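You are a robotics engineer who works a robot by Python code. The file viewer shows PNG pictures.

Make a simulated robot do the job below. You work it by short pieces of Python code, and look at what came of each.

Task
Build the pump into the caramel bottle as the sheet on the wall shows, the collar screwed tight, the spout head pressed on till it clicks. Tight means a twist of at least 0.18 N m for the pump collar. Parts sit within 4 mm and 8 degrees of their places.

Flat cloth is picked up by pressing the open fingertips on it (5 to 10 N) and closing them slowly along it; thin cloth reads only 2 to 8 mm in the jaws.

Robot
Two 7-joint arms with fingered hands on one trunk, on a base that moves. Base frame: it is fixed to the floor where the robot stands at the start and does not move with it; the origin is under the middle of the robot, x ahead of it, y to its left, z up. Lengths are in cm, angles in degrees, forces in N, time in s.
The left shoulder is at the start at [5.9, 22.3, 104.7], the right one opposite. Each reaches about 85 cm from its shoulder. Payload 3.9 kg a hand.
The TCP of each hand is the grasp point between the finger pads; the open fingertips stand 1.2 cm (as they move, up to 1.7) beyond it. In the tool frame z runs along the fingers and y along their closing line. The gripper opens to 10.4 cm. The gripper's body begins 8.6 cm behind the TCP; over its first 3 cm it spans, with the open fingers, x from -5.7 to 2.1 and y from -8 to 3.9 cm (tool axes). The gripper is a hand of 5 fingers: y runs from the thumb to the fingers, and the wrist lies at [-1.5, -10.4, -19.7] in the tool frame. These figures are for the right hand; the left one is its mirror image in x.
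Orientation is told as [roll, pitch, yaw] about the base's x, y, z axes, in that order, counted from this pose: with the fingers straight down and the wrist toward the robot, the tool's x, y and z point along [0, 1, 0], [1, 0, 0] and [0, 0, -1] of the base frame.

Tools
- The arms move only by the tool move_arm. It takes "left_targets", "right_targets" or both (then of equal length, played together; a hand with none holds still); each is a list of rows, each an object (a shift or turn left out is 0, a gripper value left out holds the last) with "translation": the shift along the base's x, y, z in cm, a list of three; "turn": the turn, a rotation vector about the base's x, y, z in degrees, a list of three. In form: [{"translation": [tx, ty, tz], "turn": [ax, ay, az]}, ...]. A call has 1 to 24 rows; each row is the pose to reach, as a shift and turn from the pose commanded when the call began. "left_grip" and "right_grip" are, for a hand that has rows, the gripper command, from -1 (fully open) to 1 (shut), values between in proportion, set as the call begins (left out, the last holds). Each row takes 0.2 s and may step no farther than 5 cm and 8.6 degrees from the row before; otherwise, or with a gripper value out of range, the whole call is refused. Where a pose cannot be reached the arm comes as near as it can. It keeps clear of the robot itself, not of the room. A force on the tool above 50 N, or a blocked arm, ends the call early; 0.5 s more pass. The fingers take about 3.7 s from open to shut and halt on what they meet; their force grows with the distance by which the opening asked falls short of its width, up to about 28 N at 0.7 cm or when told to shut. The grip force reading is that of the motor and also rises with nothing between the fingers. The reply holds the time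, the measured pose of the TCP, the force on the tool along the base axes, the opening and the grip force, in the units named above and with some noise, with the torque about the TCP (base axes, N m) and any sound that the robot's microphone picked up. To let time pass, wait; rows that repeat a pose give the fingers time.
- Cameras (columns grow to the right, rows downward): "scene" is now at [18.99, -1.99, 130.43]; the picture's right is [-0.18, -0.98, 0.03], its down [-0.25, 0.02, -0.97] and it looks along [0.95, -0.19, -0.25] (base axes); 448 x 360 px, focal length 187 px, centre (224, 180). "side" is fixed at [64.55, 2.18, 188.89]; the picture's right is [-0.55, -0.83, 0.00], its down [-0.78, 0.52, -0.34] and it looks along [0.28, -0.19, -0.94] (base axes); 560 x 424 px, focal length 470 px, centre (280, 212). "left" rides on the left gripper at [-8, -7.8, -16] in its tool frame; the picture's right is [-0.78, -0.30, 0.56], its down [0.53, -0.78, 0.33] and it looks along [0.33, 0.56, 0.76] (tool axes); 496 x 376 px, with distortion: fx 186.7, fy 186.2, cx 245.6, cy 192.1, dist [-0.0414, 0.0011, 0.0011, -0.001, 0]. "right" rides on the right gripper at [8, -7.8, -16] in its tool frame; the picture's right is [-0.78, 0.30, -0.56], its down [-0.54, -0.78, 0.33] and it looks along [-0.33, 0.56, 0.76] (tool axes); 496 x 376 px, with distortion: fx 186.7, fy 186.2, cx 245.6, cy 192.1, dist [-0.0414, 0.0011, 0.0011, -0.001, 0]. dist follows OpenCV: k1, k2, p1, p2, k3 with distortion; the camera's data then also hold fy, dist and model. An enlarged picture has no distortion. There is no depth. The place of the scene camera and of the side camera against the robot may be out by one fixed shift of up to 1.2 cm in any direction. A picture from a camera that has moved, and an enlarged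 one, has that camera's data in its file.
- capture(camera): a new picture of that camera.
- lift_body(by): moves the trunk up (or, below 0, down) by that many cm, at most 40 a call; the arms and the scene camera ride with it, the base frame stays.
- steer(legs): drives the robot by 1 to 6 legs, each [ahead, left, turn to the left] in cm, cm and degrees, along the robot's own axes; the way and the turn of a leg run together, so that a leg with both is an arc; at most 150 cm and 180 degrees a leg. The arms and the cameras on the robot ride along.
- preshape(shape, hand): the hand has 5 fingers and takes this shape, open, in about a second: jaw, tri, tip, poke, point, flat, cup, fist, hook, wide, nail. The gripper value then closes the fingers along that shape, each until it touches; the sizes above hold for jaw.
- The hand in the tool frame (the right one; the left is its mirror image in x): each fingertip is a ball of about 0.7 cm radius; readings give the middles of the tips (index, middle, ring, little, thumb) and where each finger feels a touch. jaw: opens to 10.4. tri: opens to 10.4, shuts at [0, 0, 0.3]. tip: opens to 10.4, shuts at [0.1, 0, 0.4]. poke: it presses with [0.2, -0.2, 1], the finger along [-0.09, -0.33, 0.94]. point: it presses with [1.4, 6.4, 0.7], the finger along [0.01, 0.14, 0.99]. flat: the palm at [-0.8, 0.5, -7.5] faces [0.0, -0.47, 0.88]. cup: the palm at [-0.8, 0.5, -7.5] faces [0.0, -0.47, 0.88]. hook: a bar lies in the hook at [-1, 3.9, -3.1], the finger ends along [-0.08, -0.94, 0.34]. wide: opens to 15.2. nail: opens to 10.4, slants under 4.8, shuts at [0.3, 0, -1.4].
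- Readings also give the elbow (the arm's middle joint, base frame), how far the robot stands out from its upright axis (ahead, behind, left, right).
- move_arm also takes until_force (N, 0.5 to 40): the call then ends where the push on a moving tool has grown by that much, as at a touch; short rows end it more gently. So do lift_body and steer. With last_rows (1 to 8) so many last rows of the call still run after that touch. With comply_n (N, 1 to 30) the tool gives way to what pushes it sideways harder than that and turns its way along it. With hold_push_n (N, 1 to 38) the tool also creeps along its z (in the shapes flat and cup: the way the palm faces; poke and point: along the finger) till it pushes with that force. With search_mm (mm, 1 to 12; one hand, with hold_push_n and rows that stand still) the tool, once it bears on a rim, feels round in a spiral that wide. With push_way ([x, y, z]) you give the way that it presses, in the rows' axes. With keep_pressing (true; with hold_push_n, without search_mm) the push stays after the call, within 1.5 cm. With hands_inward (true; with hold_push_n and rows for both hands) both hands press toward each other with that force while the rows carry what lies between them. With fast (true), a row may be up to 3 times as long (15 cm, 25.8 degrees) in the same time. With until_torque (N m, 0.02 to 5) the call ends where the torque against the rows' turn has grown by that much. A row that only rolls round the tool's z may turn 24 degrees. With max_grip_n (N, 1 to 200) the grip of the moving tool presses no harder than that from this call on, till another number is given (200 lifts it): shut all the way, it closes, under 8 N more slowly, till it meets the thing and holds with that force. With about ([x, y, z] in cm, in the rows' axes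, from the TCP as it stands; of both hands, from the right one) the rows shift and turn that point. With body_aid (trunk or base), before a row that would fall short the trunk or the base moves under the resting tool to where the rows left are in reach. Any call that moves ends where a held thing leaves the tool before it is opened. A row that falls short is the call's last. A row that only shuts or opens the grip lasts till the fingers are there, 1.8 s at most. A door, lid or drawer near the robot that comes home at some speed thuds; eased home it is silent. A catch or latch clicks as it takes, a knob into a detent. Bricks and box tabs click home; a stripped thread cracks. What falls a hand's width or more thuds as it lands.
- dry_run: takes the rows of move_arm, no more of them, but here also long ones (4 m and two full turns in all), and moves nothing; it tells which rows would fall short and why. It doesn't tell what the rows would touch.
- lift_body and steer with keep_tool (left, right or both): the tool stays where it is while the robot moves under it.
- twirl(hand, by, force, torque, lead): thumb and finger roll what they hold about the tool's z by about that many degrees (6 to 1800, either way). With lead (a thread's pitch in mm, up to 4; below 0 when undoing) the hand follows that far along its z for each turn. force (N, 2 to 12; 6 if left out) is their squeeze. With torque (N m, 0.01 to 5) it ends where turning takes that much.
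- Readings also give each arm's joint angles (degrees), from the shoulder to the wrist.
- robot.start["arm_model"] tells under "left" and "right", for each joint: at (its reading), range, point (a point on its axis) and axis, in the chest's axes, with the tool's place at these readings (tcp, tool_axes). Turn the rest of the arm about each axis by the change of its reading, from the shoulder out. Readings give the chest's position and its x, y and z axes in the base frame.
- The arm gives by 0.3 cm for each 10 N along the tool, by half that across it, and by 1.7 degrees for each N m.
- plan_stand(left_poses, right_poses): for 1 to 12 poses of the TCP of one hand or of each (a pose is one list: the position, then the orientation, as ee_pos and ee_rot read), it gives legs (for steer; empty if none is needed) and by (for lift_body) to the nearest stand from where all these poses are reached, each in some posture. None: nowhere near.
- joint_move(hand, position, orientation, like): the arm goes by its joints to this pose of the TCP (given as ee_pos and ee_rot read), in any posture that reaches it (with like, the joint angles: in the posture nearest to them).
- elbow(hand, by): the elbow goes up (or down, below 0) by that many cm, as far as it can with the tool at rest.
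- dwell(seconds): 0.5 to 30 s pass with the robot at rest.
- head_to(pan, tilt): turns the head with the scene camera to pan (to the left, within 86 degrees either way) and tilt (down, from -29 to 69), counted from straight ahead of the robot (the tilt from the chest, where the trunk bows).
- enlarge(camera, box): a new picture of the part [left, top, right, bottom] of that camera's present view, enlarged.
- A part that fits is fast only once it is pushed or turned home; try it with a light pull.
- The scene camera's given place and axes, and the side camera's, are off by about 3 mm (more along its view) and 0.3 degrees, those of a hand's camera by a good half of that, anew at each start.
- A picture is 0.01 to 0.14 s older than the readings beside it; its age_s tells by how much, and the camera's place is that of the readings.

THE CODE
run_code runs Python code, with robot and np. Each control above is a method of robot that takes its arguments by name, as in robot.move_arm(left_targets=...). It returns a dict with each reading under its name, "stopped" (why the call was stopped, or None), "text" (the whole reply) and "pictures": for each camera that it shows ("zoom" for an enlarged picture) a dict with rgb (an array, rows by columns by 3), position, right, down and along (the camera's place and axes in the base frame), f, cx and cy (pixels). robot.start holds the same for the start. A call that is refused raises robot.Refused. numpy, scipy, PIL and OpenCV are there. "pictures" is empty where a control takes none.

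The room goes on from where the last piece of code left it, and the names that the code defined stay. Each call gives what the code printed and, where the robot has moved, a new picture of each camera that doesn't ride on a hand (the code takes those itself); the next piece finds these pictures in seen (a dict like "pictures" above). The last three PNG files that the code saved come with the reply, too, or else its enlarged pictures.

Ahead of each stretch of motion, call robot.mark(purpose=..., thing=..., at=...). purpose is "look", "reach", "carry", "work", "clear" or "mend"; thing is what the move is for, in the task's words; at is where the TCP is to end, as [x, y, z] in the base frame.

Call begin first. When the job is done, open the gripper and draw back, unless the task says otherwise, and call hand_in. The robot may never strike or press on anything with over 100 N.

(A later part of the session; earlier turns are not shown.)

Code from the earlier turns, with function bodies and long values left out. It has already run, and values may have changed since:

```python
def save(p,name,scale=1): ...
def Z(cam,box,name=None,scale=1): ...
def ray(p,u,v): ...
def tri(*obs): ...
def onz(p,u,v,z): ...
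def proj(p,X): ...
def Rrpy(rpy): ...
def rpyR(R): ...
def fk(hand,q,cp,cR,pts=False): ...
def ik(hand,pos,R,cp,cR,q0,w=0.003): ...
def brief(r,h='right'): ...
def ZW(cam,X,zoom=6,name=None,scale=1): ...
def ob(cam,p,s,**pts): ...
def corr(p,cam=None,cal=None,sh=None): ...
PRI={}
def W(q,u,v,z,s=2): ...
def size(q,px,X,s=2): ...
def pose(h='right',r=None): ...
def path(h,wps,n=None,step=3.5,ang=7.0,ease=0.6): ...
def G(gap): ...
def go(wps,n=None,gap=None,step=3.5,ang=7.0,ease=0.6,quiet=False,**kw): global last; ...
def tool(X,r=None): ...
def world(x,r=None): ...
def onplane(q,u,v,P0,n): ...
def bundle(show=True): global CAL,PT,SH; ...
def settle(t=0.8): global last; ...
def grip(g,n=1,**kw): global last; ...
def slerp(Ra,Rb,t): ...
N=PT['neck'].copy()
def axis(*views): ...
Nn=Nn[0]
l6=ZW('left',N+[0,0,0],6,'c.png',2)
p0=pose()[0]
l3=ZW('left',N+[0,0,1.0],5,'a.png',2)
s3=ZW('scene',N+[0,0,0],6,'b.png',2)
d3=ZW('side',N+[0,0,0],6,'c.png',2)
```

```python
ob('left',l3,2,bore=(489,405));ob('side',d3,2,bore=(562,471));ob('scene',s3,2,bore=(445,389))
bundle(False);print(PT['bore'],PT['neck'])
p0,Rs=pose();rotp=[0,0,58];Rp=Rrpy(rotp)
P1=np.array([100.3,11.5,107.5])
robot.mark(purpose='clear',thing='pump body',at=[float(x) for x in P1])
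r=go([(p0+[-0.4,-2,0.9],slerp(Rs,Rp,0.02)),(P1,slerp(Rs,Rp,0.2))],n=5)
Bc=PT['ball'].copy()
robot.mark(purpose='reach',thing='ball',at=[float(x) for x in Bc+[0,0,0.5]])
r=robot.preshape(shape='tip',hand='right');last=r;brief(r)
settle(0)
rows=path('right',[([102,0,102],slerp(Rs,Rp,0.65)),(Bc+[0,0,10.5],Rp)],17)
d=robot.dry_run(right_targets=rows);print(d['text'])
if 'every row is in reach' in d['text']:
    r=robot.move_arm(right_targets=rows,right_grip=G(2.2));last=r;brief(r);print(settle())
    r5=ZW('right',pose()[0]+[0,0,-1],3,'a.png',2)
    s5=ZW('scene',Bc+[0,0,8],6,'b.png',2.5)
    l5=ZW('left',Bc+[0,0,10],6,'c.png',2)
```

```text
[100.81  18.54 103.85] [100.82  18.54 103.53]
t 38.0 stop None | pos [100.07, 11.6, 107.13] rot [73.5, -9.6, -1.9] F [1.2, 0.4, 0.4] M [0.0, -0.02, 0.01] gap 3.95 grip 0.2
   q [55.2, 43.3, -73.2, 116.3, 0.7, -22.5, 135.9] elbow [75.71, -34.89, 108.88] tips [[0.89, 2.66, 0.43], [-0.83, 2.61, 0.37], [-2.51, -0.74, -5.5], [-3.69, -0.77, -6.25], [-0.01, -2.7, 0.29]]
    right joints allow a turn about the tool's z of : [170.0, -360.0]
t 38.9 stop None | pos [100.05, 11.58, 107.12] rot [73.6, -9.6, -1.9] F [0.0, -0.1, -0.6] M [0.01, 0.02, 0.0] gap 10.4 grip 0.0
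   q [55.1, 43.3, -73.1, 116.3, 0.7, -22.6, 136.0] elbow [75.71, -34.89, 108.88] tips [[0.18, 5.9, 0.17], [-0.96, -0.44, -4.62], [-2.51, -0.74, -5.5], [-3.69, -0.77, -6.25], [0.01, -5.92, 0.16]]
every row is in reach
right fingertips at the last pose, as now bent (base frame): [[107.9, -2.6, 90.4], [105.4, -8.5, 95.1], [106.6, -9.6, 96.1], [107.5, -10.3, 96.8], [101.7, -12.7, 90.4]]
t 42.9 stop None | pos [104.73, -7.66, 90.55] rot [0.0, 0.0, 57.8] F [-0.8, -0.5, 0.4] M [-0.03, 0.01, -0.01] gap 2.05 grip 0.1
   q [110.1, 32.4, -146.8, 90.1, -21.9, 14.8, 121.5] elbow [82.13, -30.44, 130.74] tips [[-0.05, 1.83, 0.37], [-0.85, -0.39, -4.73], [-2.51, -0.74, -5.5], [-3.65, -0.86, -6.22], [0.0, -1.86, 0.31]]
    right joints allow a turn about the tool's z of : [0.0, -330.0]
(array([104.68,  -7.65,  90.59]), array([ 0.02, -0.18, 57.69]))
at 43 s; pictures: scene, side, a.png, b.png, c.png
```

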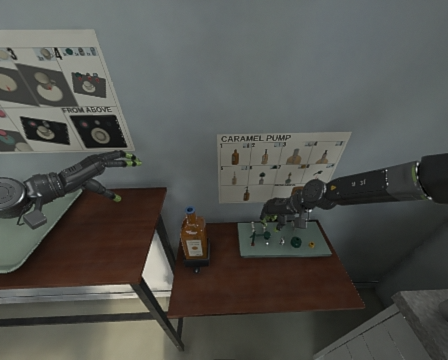

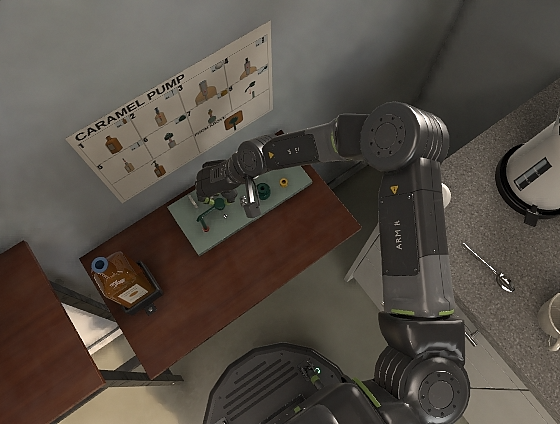

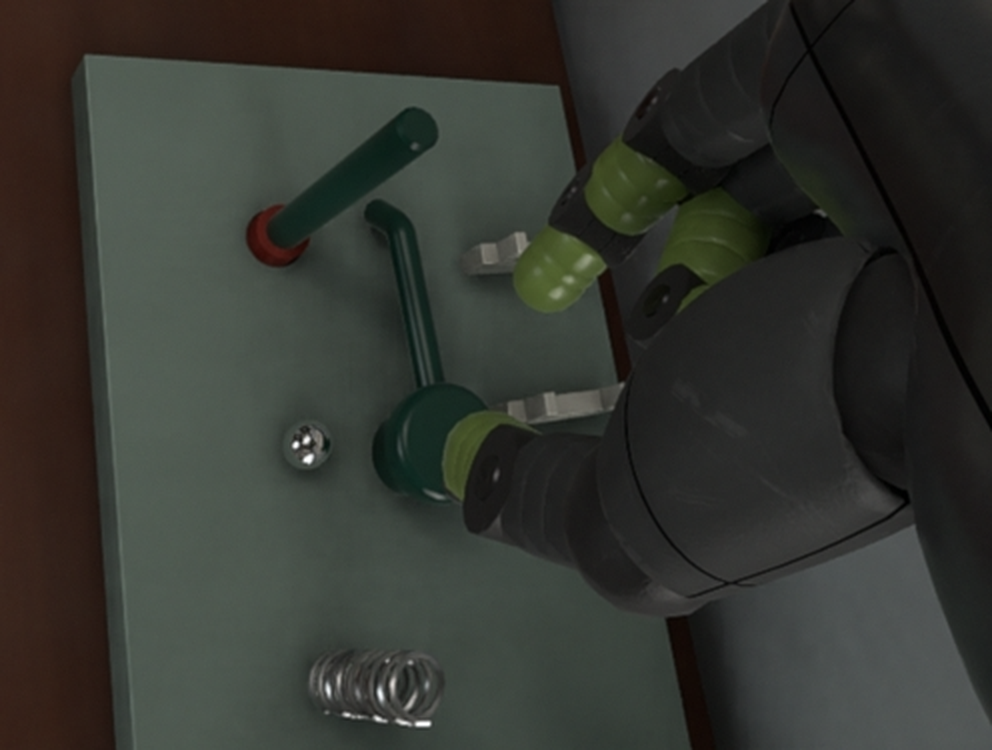

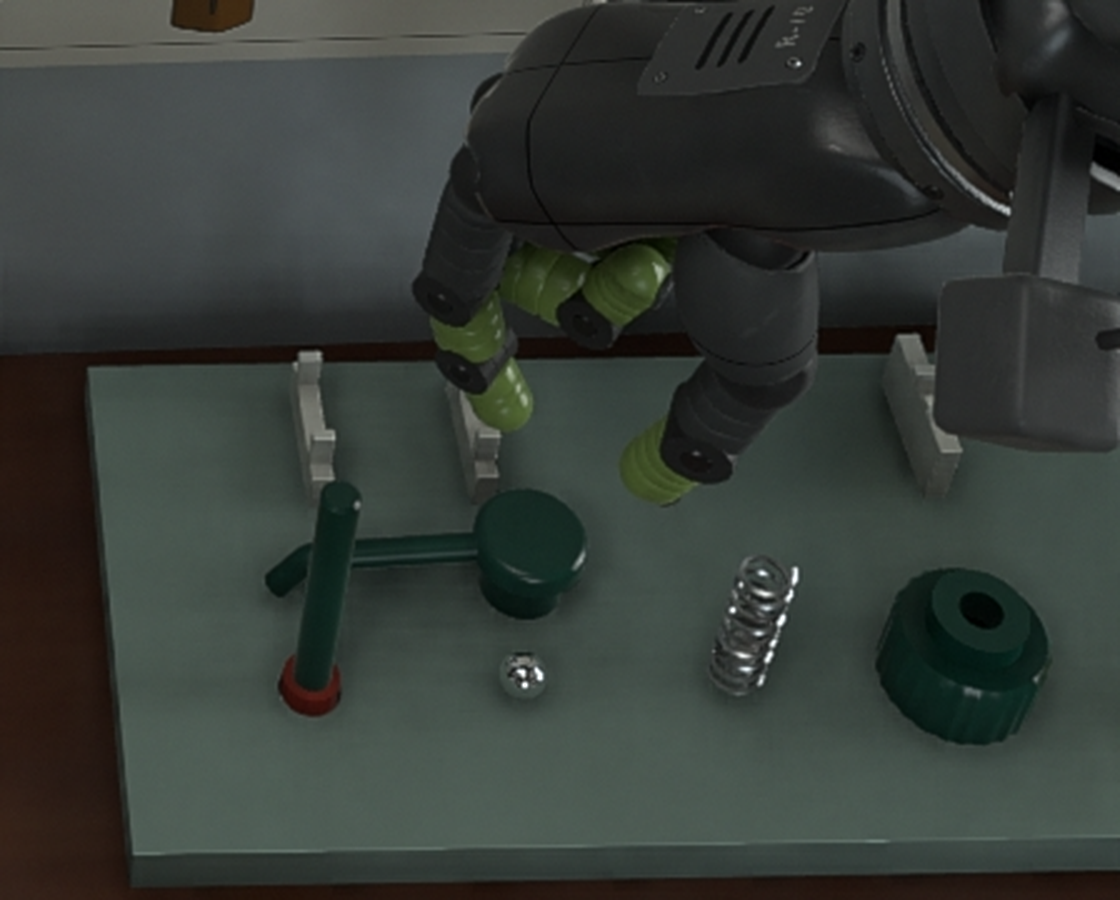

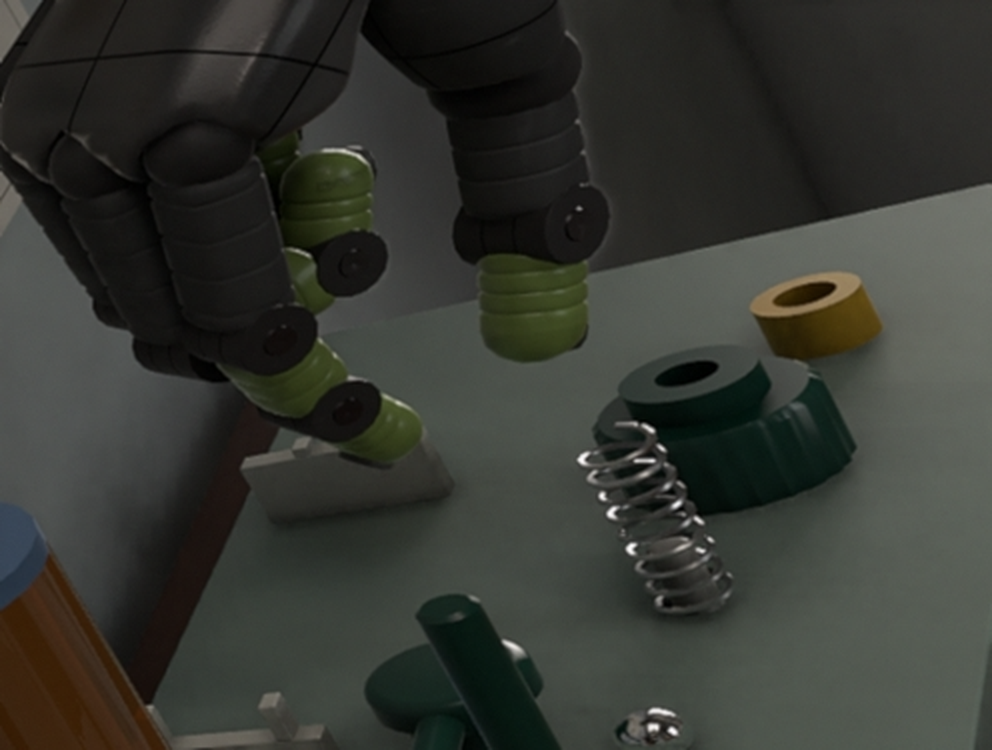

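```python
ob('right',r5,2,ball=(307,445),stem=(420,127),trayFL=(85,55),trayBL=(559,86))
ob('scene',s5,2.5,ball=(522,675),stem=(341,496),collar=(982,609),head=(531,532),trayBL=(87,367),trayFL=(132,856))
ob('left',l5,2,ring=(805,294),collar=(687,374),stem=(446,607))
ob('right',r5,2,f3=(549,277));ob('scene',s5,2.5,f3=(507,405));ob('left',l5,2,f3=(382,432))
PRI['f3']=(world(r['right_fingertips'][0],r),.1)
bundle()
L=corr(l5);Sx=corr(s5);Rr=corr(r5)
for n,a_,b_,c_ in [('mid DIP',(350,262),(657,298),(588,322)),('idx PIP',(279,337),(649,103),(438,300)),('idx DIP',(346,410),(571,193),(460,372)),('thumb IP',(576,222),(490,475),(696,459)),('thumb tip',(533,325),(485,455),(653,470))]:
    X,e=tri((L,a_[0]/2,a_[1]/2),(Rr,b_[0]/2,b_[1]/2),(Sx,c_[0]/2.5,c_[1]/2.5));print(n,e,tool(X))
p_,R_=pose()
for n,uv,tx in [('mid PIP bottom',(200,381),-0.3),('mid PIP bottom far',(145,368),-1.9)]:
    print(n,tool(onplane(L,uv[0]/2,uv[1]/2,world([tx,0,0]),R_[:,0])))
Bc=PT['ball']
for n in('stem','head'): print(n,R_.T@(PT[n]-Bc-[0,0,.55]))
print(robot.dry_run(right_targets=path('right',[(Bc+[0,0,.55],Rp)],8))['text'])
```

```text
scene [-0.03  0.05  0.69 -0.24 -0.4   0.18]
side [-0.08 -0.1   0.72 -0.16 -0.11 -0.1 ]
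left [ 0.28  0.11  0.17 -0.13  0.18 -0.08]
right [-0.01  0.16 -0.32 -0.04 -0.14  0.03]
shift [ 0.49 -0.53  0.99] rms 0.6415149135620274
ball [104.75  -7.92  80.16] [0.04 0.04 0.09] 
bbUp [100.83  18.65 120.3 ] [0.06 0.07 0.06] 
bore [100.8   18.49 103.81] [0.05 0.05 0.06] 
collar [105.05 -19.19  82.68] [0.04 0.06 0.08] 
f1 [112.91  -4.75  91.52] [0.06 0.06 0.06] [-0.18 -0.07 -0.04]
f2 [112.89  -6.4   91.6 ] [0.07 0.06 0.07] [-0.24 -0.08  0.02]
f3 [105.7   -6.27  90.11] [0.04 0.04 0.05] [-0.04 -0.13 -0.07]
flUp [100.97  18.82 128.74] [0.06 0.06 0.05] 
flange [111.89  -0.95  82.33] [0.11 0.04 0.15] 
head [107.78  -8.41  82.06] [0.07 0.06 0.14] 
labBL [96.88 20.3  85.06] [0.06 0.05 0.12] 
labBR [97.1  15.88 84.99] [0.05 0.04 0.1 ] 
labTR [97.16 15.87 93.97] [0.06 0.04 0.1 ] 
neck [100.82  18.49 103.49] [0.04 0.04 0.05] 
ring [104.18 -24.88  81.08] [0.04 0.07 0.08] 
screw [95.13 18.28 78.69] [0.05 0.05 0.11] 
stem [104.61  -2.45  87.96] [0.03 0.03 0.05] 
sup1 [110.72  -3.24  82.24] [0.07 0.05 0.12] 
tip [112.57 -24.22  82.15] [0.05 0.07 0.09] 
trayBL [114.91   2.79  79.72] [0.07 0.04 0.12] 
trayFL [100.     2.43  79.64] [0.06 0.04 0.1 ] 
trayFR [100.85 -31.39  79.68] [0.06 0.09 0.1 ] 
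  big side trayFL [-1.9  0.5]
  big right stem [-1.4  3.9]
  big right sup1 [-0.8  2.3]
  big right stem [ 1.5 -1.7]
  big left stem [2.2 0.2]
mid DIP [0.05 0.09 0.07] [-0.42  0.37 -3.07]
idx PIP [0.04 0.07 0.04] [ 1.03  3.39 -3.36]
idx DIP [0.05 0.05 0.02] [ 0.67  2.67 -0.89]
thumb IP [0.04 0.05 0.01] [ 0.67 -2.93 -1.64]
thumb tip [0.08 0.07 0.01] [-0.12 -1.96  0.36]
mid PIP bottom [-0.3   4.27 -2.78]
mid PIP bottom far [-1.9   4.07 -2.84]
stem [ 3.04  4.57 -7.24]
head [-2.82  1.21 -1.35]
every row is in reach
right fingertips at the last pose, as now bent (base frame): [[105.8, -6.4, 80.3], [105.4, -8.7, 85.4], [106.6, -9.8, 86.2], [107.5, -10.5, 86.9], [103.9, -9.6, 80.4]]
at 43 s; pictures: scene, side
```

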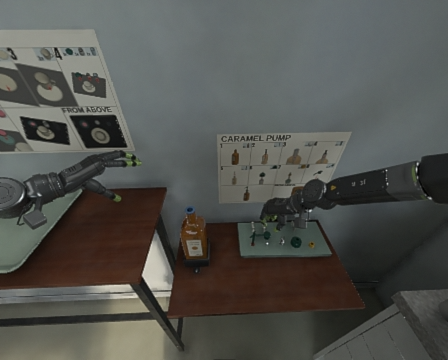

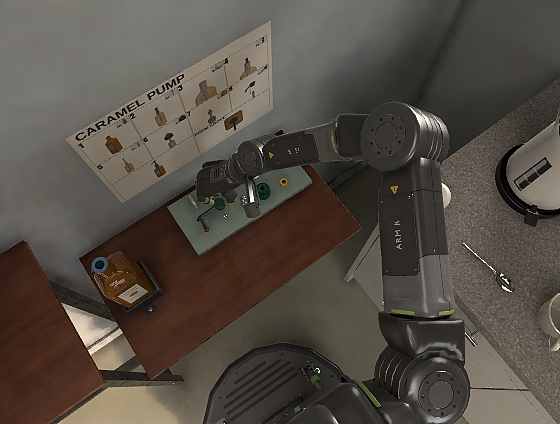

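```python
mid=np.array([-0.12,-0.12,0.42])
Pb=Bc-Rp@mid;Pb[2]=79.68+1.28;print(Pb)
r=go([(Pb+[0,0,1.0],Rp)],n=7,ease=0.9);print(settle())
r5=ZW('right',Bc+[0,0,0.7],5,'a.png',2)
s5=ZW('scene',Bc+[0,0,2],6,'b.png',2.5)
l5=ZW('left',Bc+[0,0,2],6,'c.png',2)
```

```text
[104.71  -7.75  80.96]
t 44.7 stop None | pos [104.98, -7.92, 81.9] rot [0.1, 0.0, 58.3] F [0.2, -0.2, -0.5] M [0.01, -0.01, 0.0] gap 2.05 grip 0.0
   q [94.8, 32.0, -140.4, 81.0, -22.2, 12.9, 114.2] elbow [83.6, -30.14, 123.61] tips [[-0.05, 1.83, 0.37], [-0.85, -0.39, -4.73], [-2.51, -0.74, -5.5], [-3.65, -0.86, -6.22], [0.0, -1.86, 0.31]]
    right joints allow a turn about the tool's z of : [10.0, -80.0]
(array([104.84,  -7.77,  82.08]), array([ 0.04,  0.  , 58.2 ]))
at 45 s; pictures: scene, side, a.png, b.png, c.png
```

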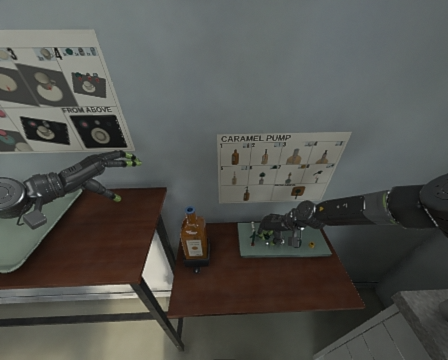

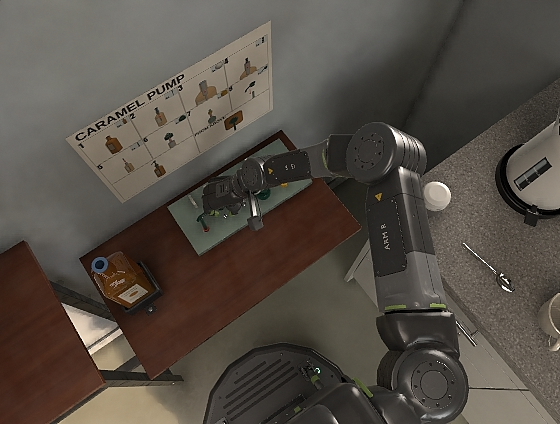

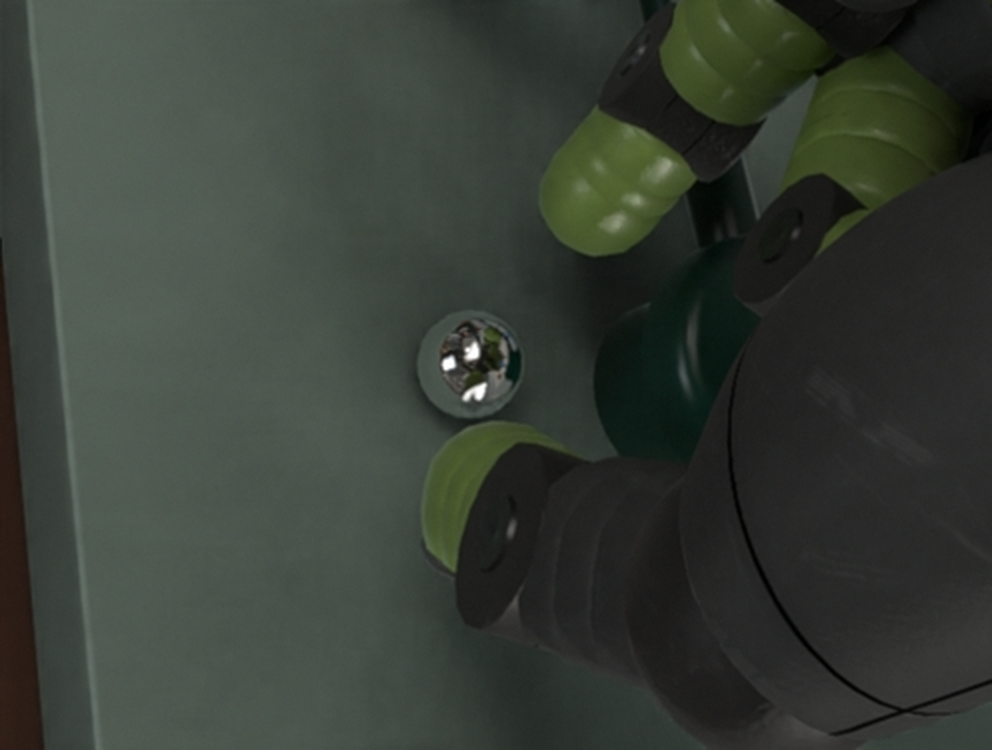

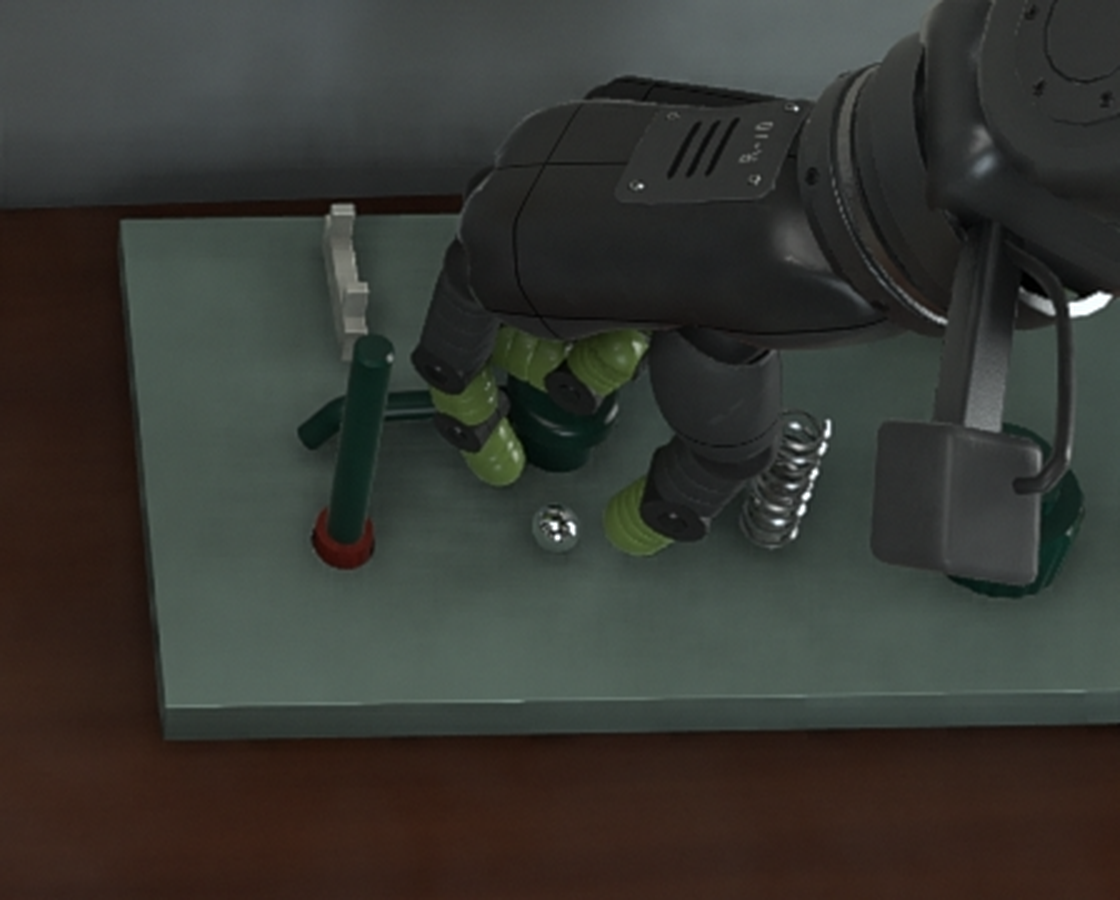

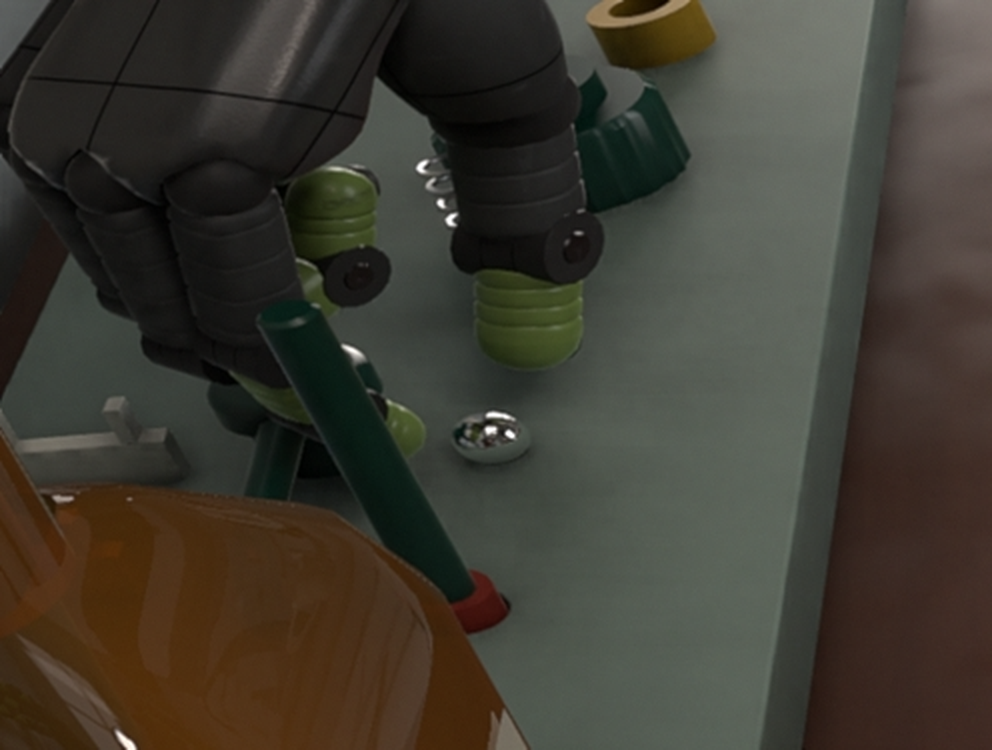

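```python
def T3(l=None,r=None,s=None,d=None):
    o=[]
    if l: o.append((corr(l5,'left'),l[0]/2,l[1]/2))
    if r: o.append((corr(r5,'right'),r[0]/2,r[1]/2))
    if s: o.append((corr(s5,'scene'),s[0]/2.5,s[1]/2.5))
    if d: o.append((corr(d5,'side'),d[0]/2,d[1]/2))
    X,e=tri(*o);print('   ',X,e,'tool',tool(X));return X
b_=T3((490,437),(470,363),(555,528));i_=T3((386,432),(597,198),(498,461));t_=T3((529,331),(493,490),(637,521))
dv=b_-(i_+t_)/2;print(dv)
p0=pose()[0]
r=go([(p0+[dv[0],dv[1],-0.6],None),(p0+[dv[0],dv[1],-1.25],None)],n=6,until_force=2.0);print(settle(0.4))
r5=ZW('right',Bc+[0,0,0.7],5,'a.png',2)
s5=ZW('scene',Bc+[0,0,2],6,'b.png',2.5)
l5=ZW('left',Bc+[0,0,2],6,'c.png',2)
```

```text
[104.78  -7.92  80.14] [0.06 0.04 0.03] tool [-0.03 -0.16  1.94]
    [105.79  -6.41  81.63] [0.05 0.02 0.04] tool [-0.09  1.66  0.45]
    [103.85  -9.5   81.87] [0.07 0.09 0.06] tool [-0.07 -1.99  0.21]
[-0.04  0.04 -1.61]
t 46.6 stop stopped in row 6 (right hand): the force on the tool changed by as much as was asked; the commanded pose now lies on the row's line, as far along as the tool got | pos [104.98, -7.9, 80.91] rot [0.1, 0.0, 58.3] F [0.2, -0.4, -0.2] M [-0.03, -0.02, -0.02] gap 2.01 grip 0.1
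   q [92.8, 31.8, -139.4, 79.6, -22.2, 12.7, 113.2] elbow [83.36, -29.9, 122.28] tips [[-0.05, 1.83, 0.37], [-0.85, -0.39, -4.73], [-2.51, -0.74, -5.5], [-3.65, -0.86, -6.22], [0.0, -1.86, 0.31]]
    right joints allow a turn about the tool's z of : [10.0, -80.0]
    stopped in row 6 (right hand) : the force on the tool changed by as much as was asked; the commanded pose now lies on the row's line, as far along as the tool got
(array([104.89,  -7.82,  80.89]), array([-0.01,  0.06, 58.21]))
at 47 s; pictures: scene, side, a.png, b.png, c.png
```

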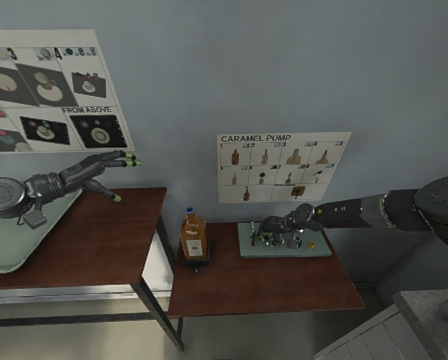

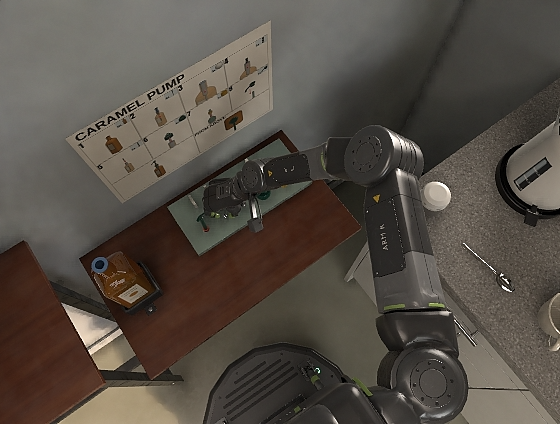

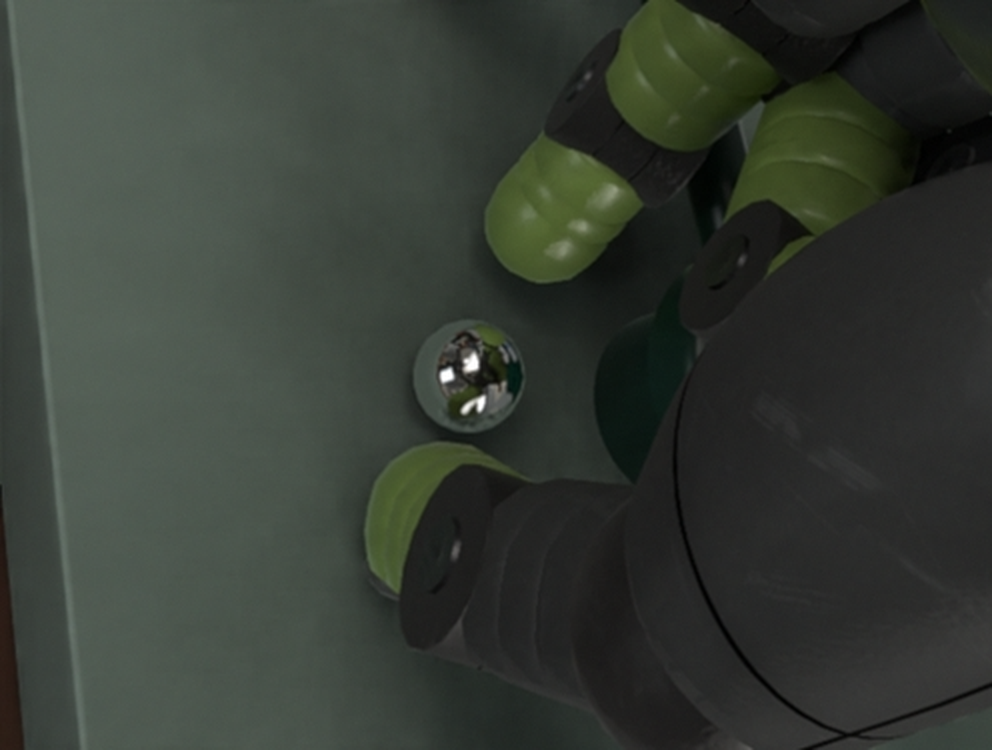

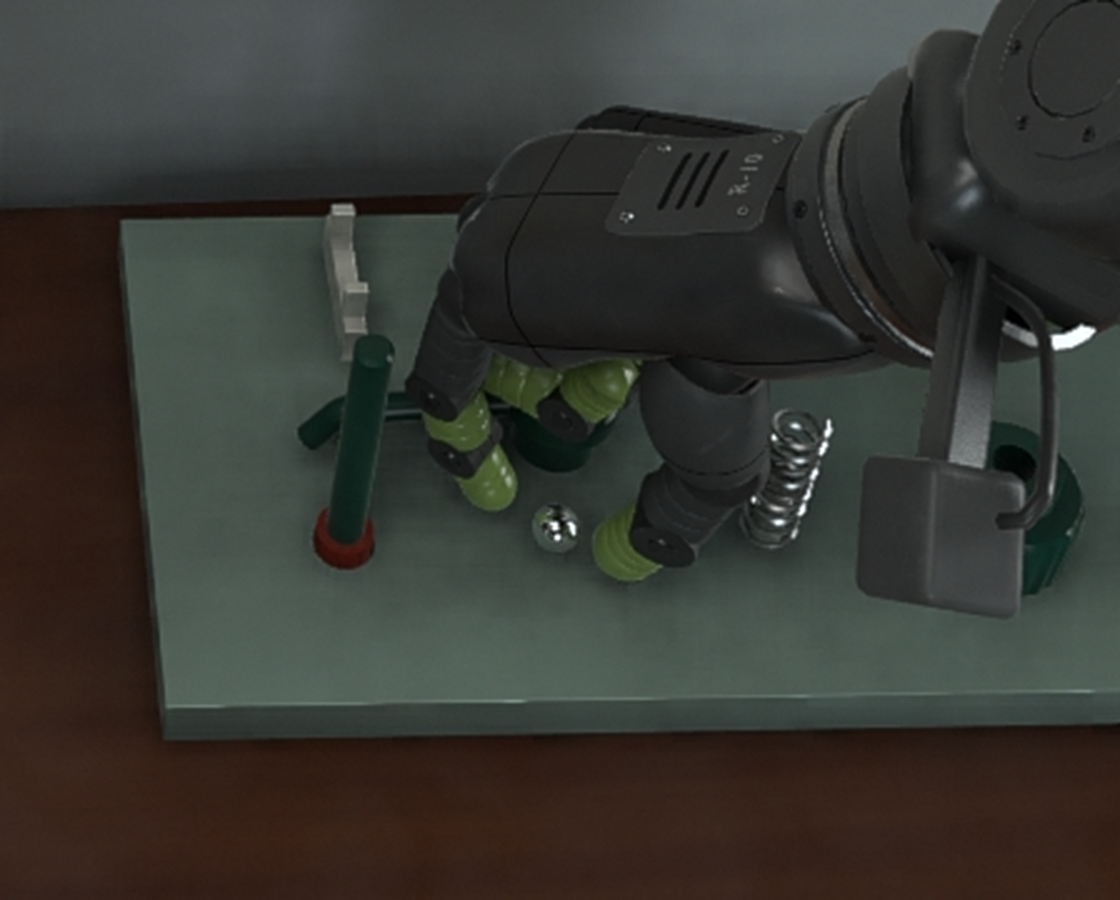

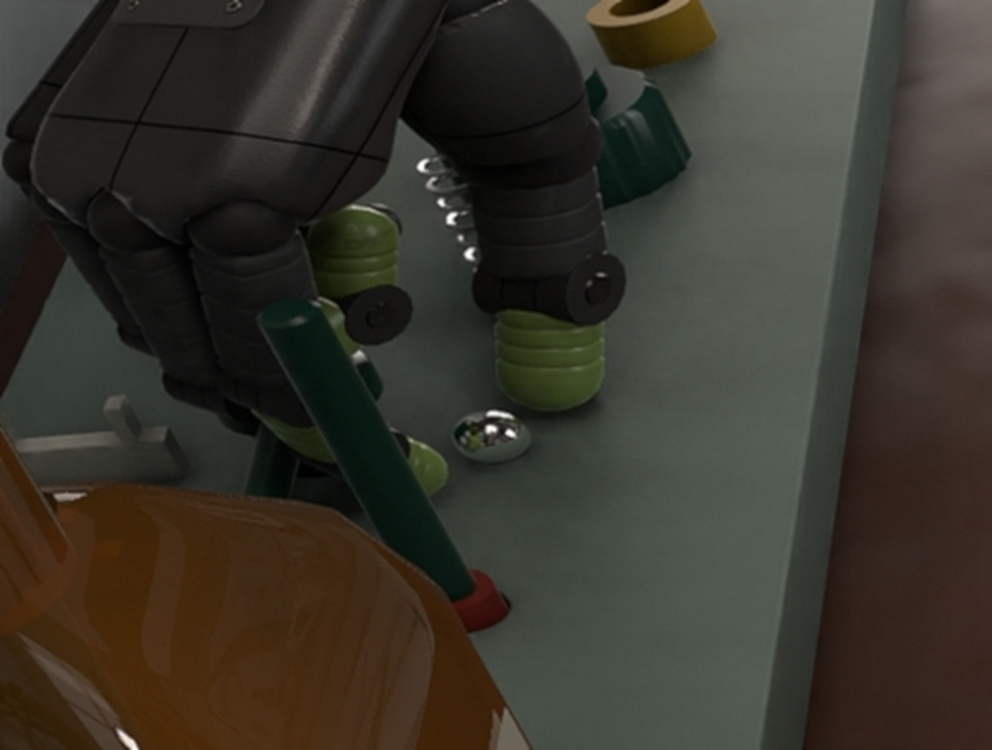

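```python
r=robot.move_arm(right_targets=[{'translation':[-0.03,0.02,-0.08]}]*5,right_grip=1,max_grip_n=5);last=r;brief(r);print(settle(0.5))
r5=ZW('right',Bc+[0,0,0.7],5,'a.png',2)
s5=ZW('scene',Bc+[0,0,2],6,'b.png',2.5)
```

```text
t 48.5 stop None | pos [104.78, -7.86, 80.78] rot [0.1, 0.0, 58.3] F [0.4, -0.8, 2.8] M [-0.04, 0.0, -0.01] gap 0.43 grip 4.7
   q [92.9, 31.9, -139.6, 80.0, -22.2, 12.4, 113.3] elbow [83.45, -30.04, 122.6] tips [[0.07, 0.88, 0.38], [-0.9, -0.29, -5.46], [-2.5, -0.67, -6.27], [-3.6, -0.72, -6.81], [-0.02, -1.07, 0.29]]
    left_mean force : [-0.09, -0.09, 0.24]
    right_mean force : [-0.81, -1.6, 2.56]
    right_touch : [[0.01, 0.52, 0.62], None, None, None, [0.03, -0.72, 0.49]]
    right joints allow a turn about the tool's z of : [10.0, -80.0]
(array([104.64,  -7.9 ,  80.9 ]), array([ 0.11,  0.1 , 58.25]))
at 49 s; pictures: scene, side, a.png, b.png
```

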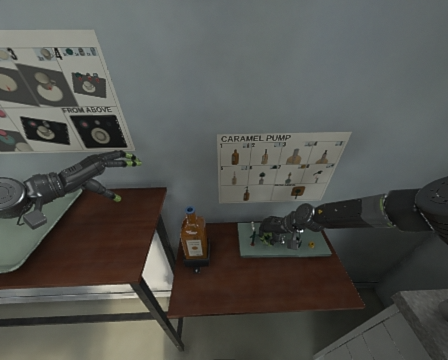

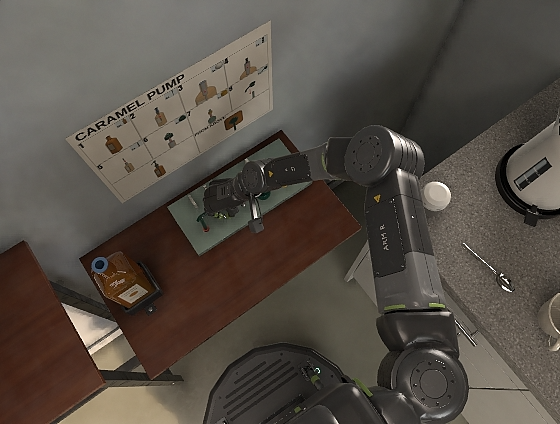

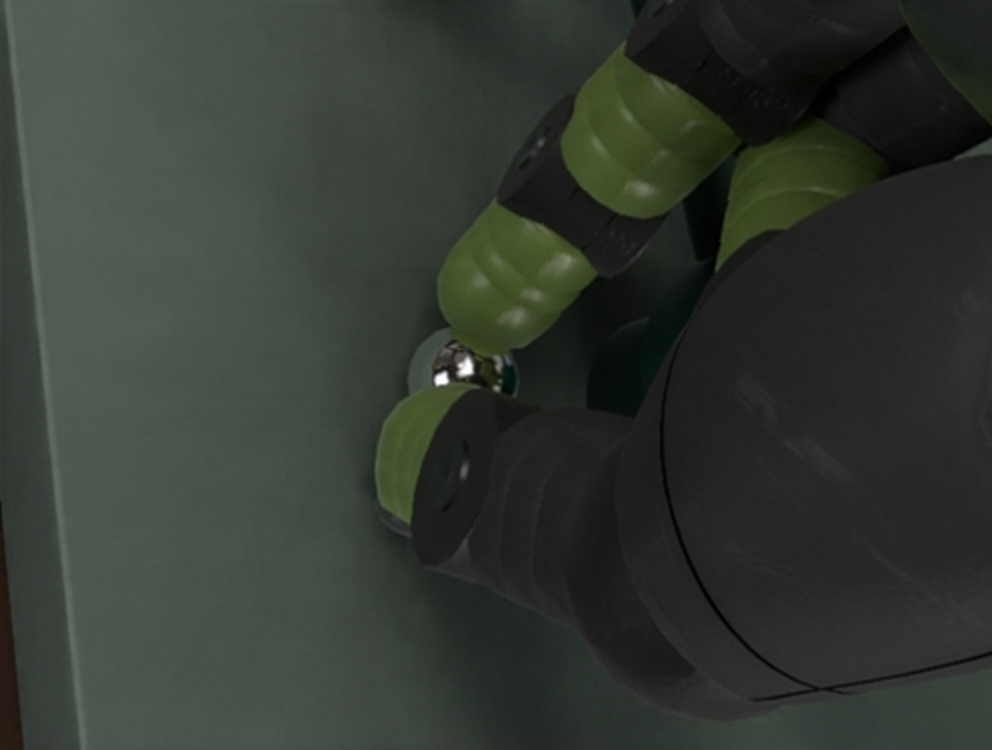

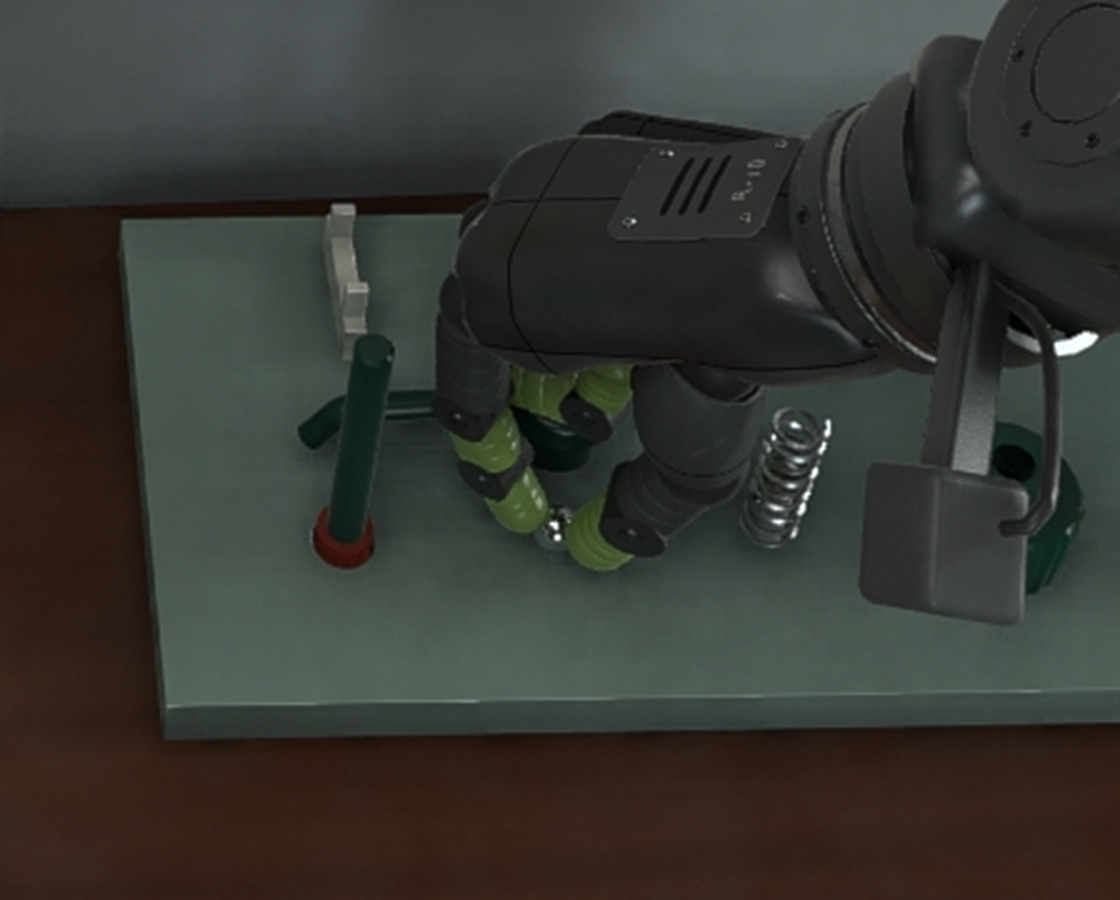

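```python
robot.mark(purpose='carry',thing='ball',at=[float(x) for x in PT['bore']+[0,0,1.4]])
p0=pose()[0]
r=go([(p0+[0,0,0.55],None)],n=3);print(settle(1.0))
r5=ZW('right',world([0,-0.1,0.6]),6,'a.png',2)
s5=ZW('scene',Bc+[0,0,2],6,'b.png',2.5)
l5=ZW('left',Bc+[0,0,2],6,'c.png',2)
```

```text
t 49.6 stop None | pos [104.76, -7.77, 81.51] rot [0.1, 0.0, 58.3] F [0.7, -1.2, 1.0] M [-0.04, 0.02, 0.03] gap 0.02 grip 0.6
   q [94.2, 31.9, -140.3, 81.0, -22.1, 12.3, 113.8] elbow [83.34, -30.04, 123.03] tips [[0.1, 0.7, 0.46], [-0.81, -0.44, -5.37], [-2.48, -0.6, -6.08], [-3.59, -0.67, -6.72], [0.06, -0.58, 0.33]]
    right_touch : [None, None, None, None, [0.0, -0.15, 0.75]]
    right joints allow a turn about the tool's z of : [10.0, -80.0]
(array([104.72,  -7.73,  81.55]), array([ 0.08,  0.04, 58.18]))
at 50 s; pictures: scene, side, a.png, b.png, c.png
```

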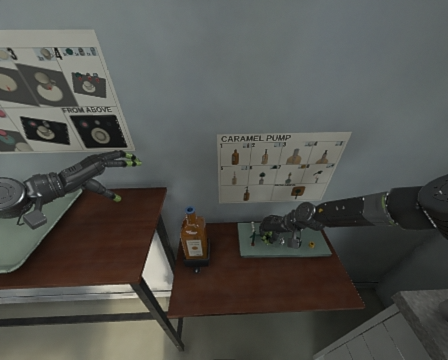

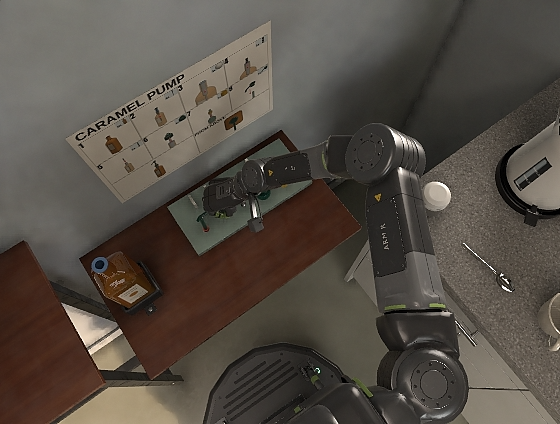

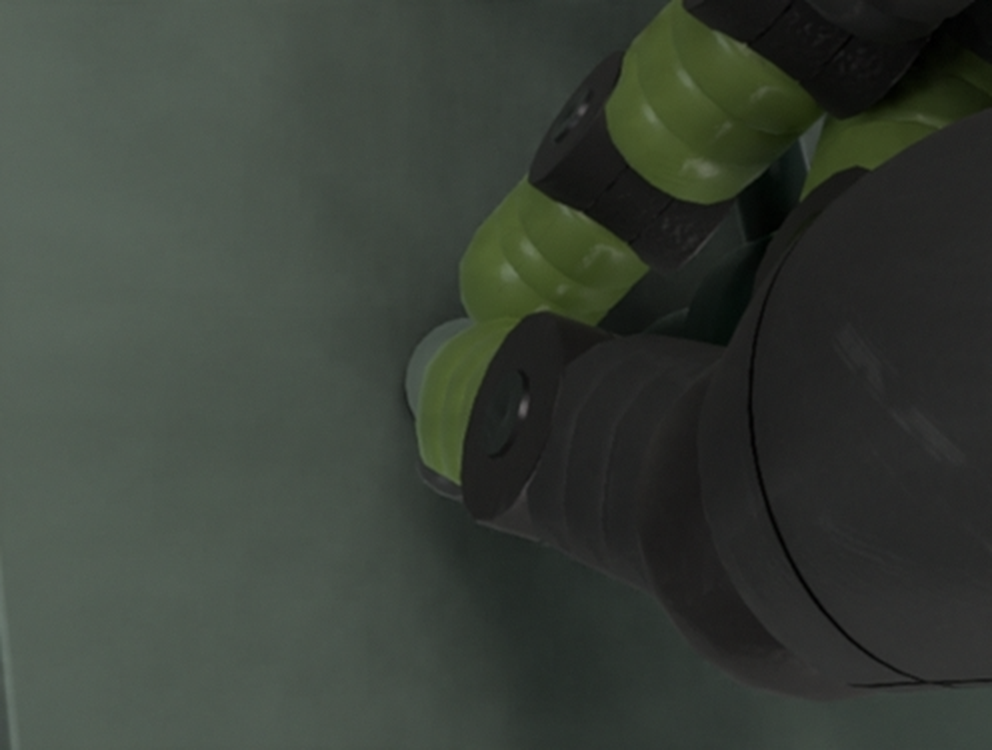

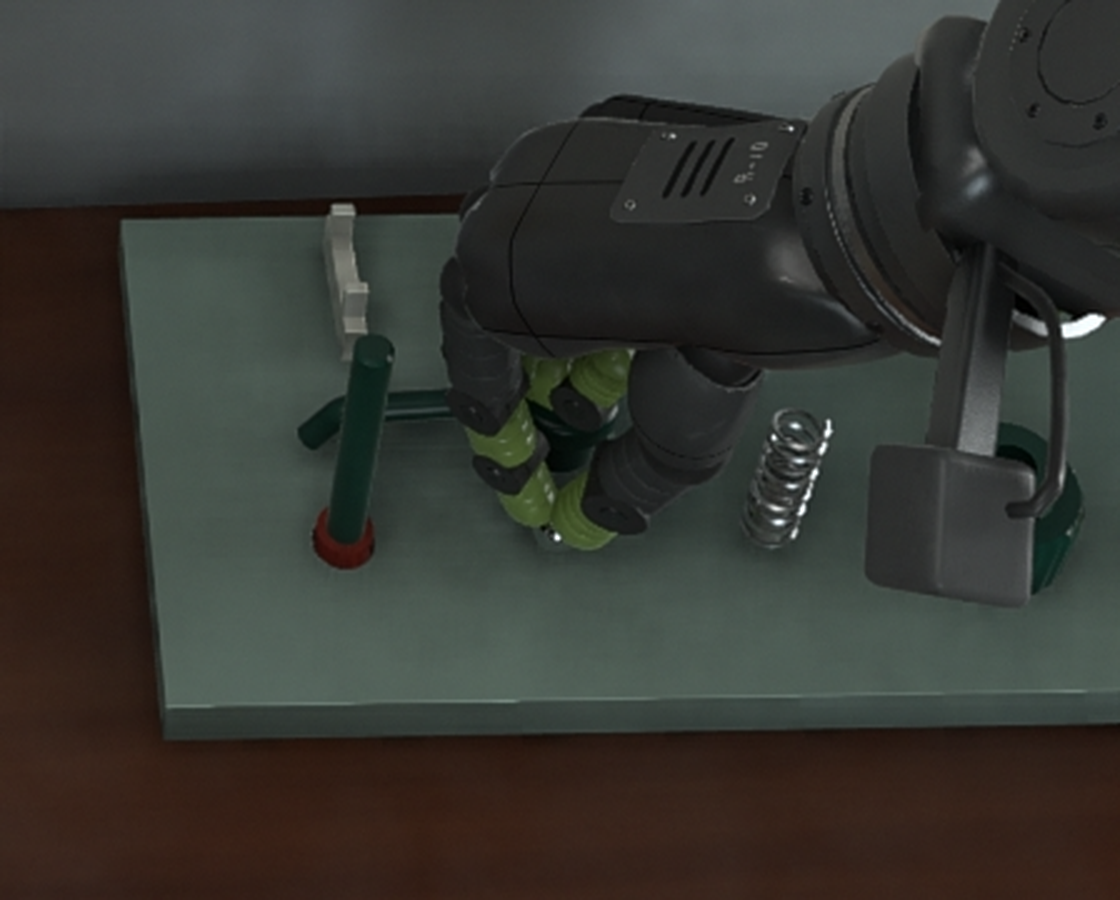

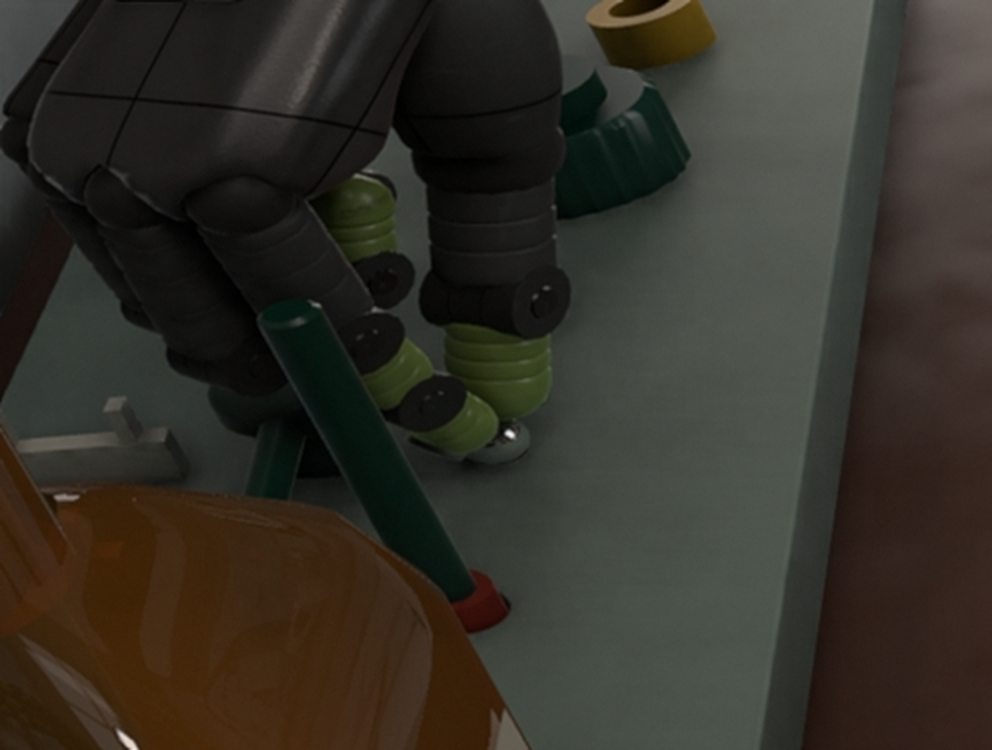

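```python
robot.mark(purpose='mend',thing='ball',at=[float(x) for x in Bc+[0.8,0,-1]])
p0=pose()[0]
r=go([([p0[0],p0[1],91],None)],n=5,gap=3.0,quiet=True)
r=robot.preshape(shape='nail',hand='right');last=r;brief(r);settle(0)
rotn=[-25,0,95];Rn=Rrpy(rotn)
rows=path('right',[(Bc+[0.6,-0.3,10.3],rotn)],15)
d=robot.dry_run(right_targets=rows);print(d['text'])
if 'every row is in reach' in d['text']:
    r=robot.move_arm(right_targets=rows,right_grip=G(2.2));last=r;brief(r);print(settle())
    r5=ZW('right',world([0,0,-2]),3,'a.png',2)
    s5=ZW('scene',Bc+[0,0,10],6,'b.png',2.5)
    l5=ZW('left',Bc+[-1,0,12],6,'c.png',2)
```

```text
t 52.2 stop None | pos [104.75, -7.62, 90.94] rot [0.2, 0.1, 58.2] F [-0.4, 0.3, -0.3] M [0.01, -0.03, -0.01] gap 9.47 grip 0.1
   q [110.9, 32.3, -147.1, 90.3, -20.9, 15.5, 120.8] elbow [81.87, -30.38, 131.2] tips [[-0.02, 5.54, 0.45], [-0.82, -0.37, -4.72], [-2.48, -0.73, -5.56], [-3.56, -0.73, -6.19], [-0.02, -5.89, 0.17]]
every row is in reach
right fingertips at the last pose, as now bent (base frame): [[105.2, -2.9, 89.8], [104.2, -8.9, 94.8], [105.4, -9.1, 96.3], [106.2, -9.1, 97.3], [106.0, -14.4, 90.1]]
t 55.7 stop None | pos [105.42, -8.23, 90.3] rot [-25.1, 0.3, 95.1] F [0.6, 0.3, -0.5] M [-0.02, -0.02, -0.01] gap 2.18 grip 0.1
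   q [99.4, 43.7, -129.7, 91.3, -37.7, 21.2, 82.0] elbow [79.43, -35.31, 125.6] tips [[0.17, 1.79, -1.3], [-0.86, -0.46, -4.69], [-2.48, -0.73, -5.56], [-3.71, -0.8, -6.27], [0.19, -1.91, -1.51]]
    right joints allow a turn about the tool's z of : [200.0, -240.0]
(array([105.42,  -8.36,  90.22]), array([-25.17,   0.24,  95.19]))
at 56 s; pictures: scene, side, a.png, b.png, c.png
```

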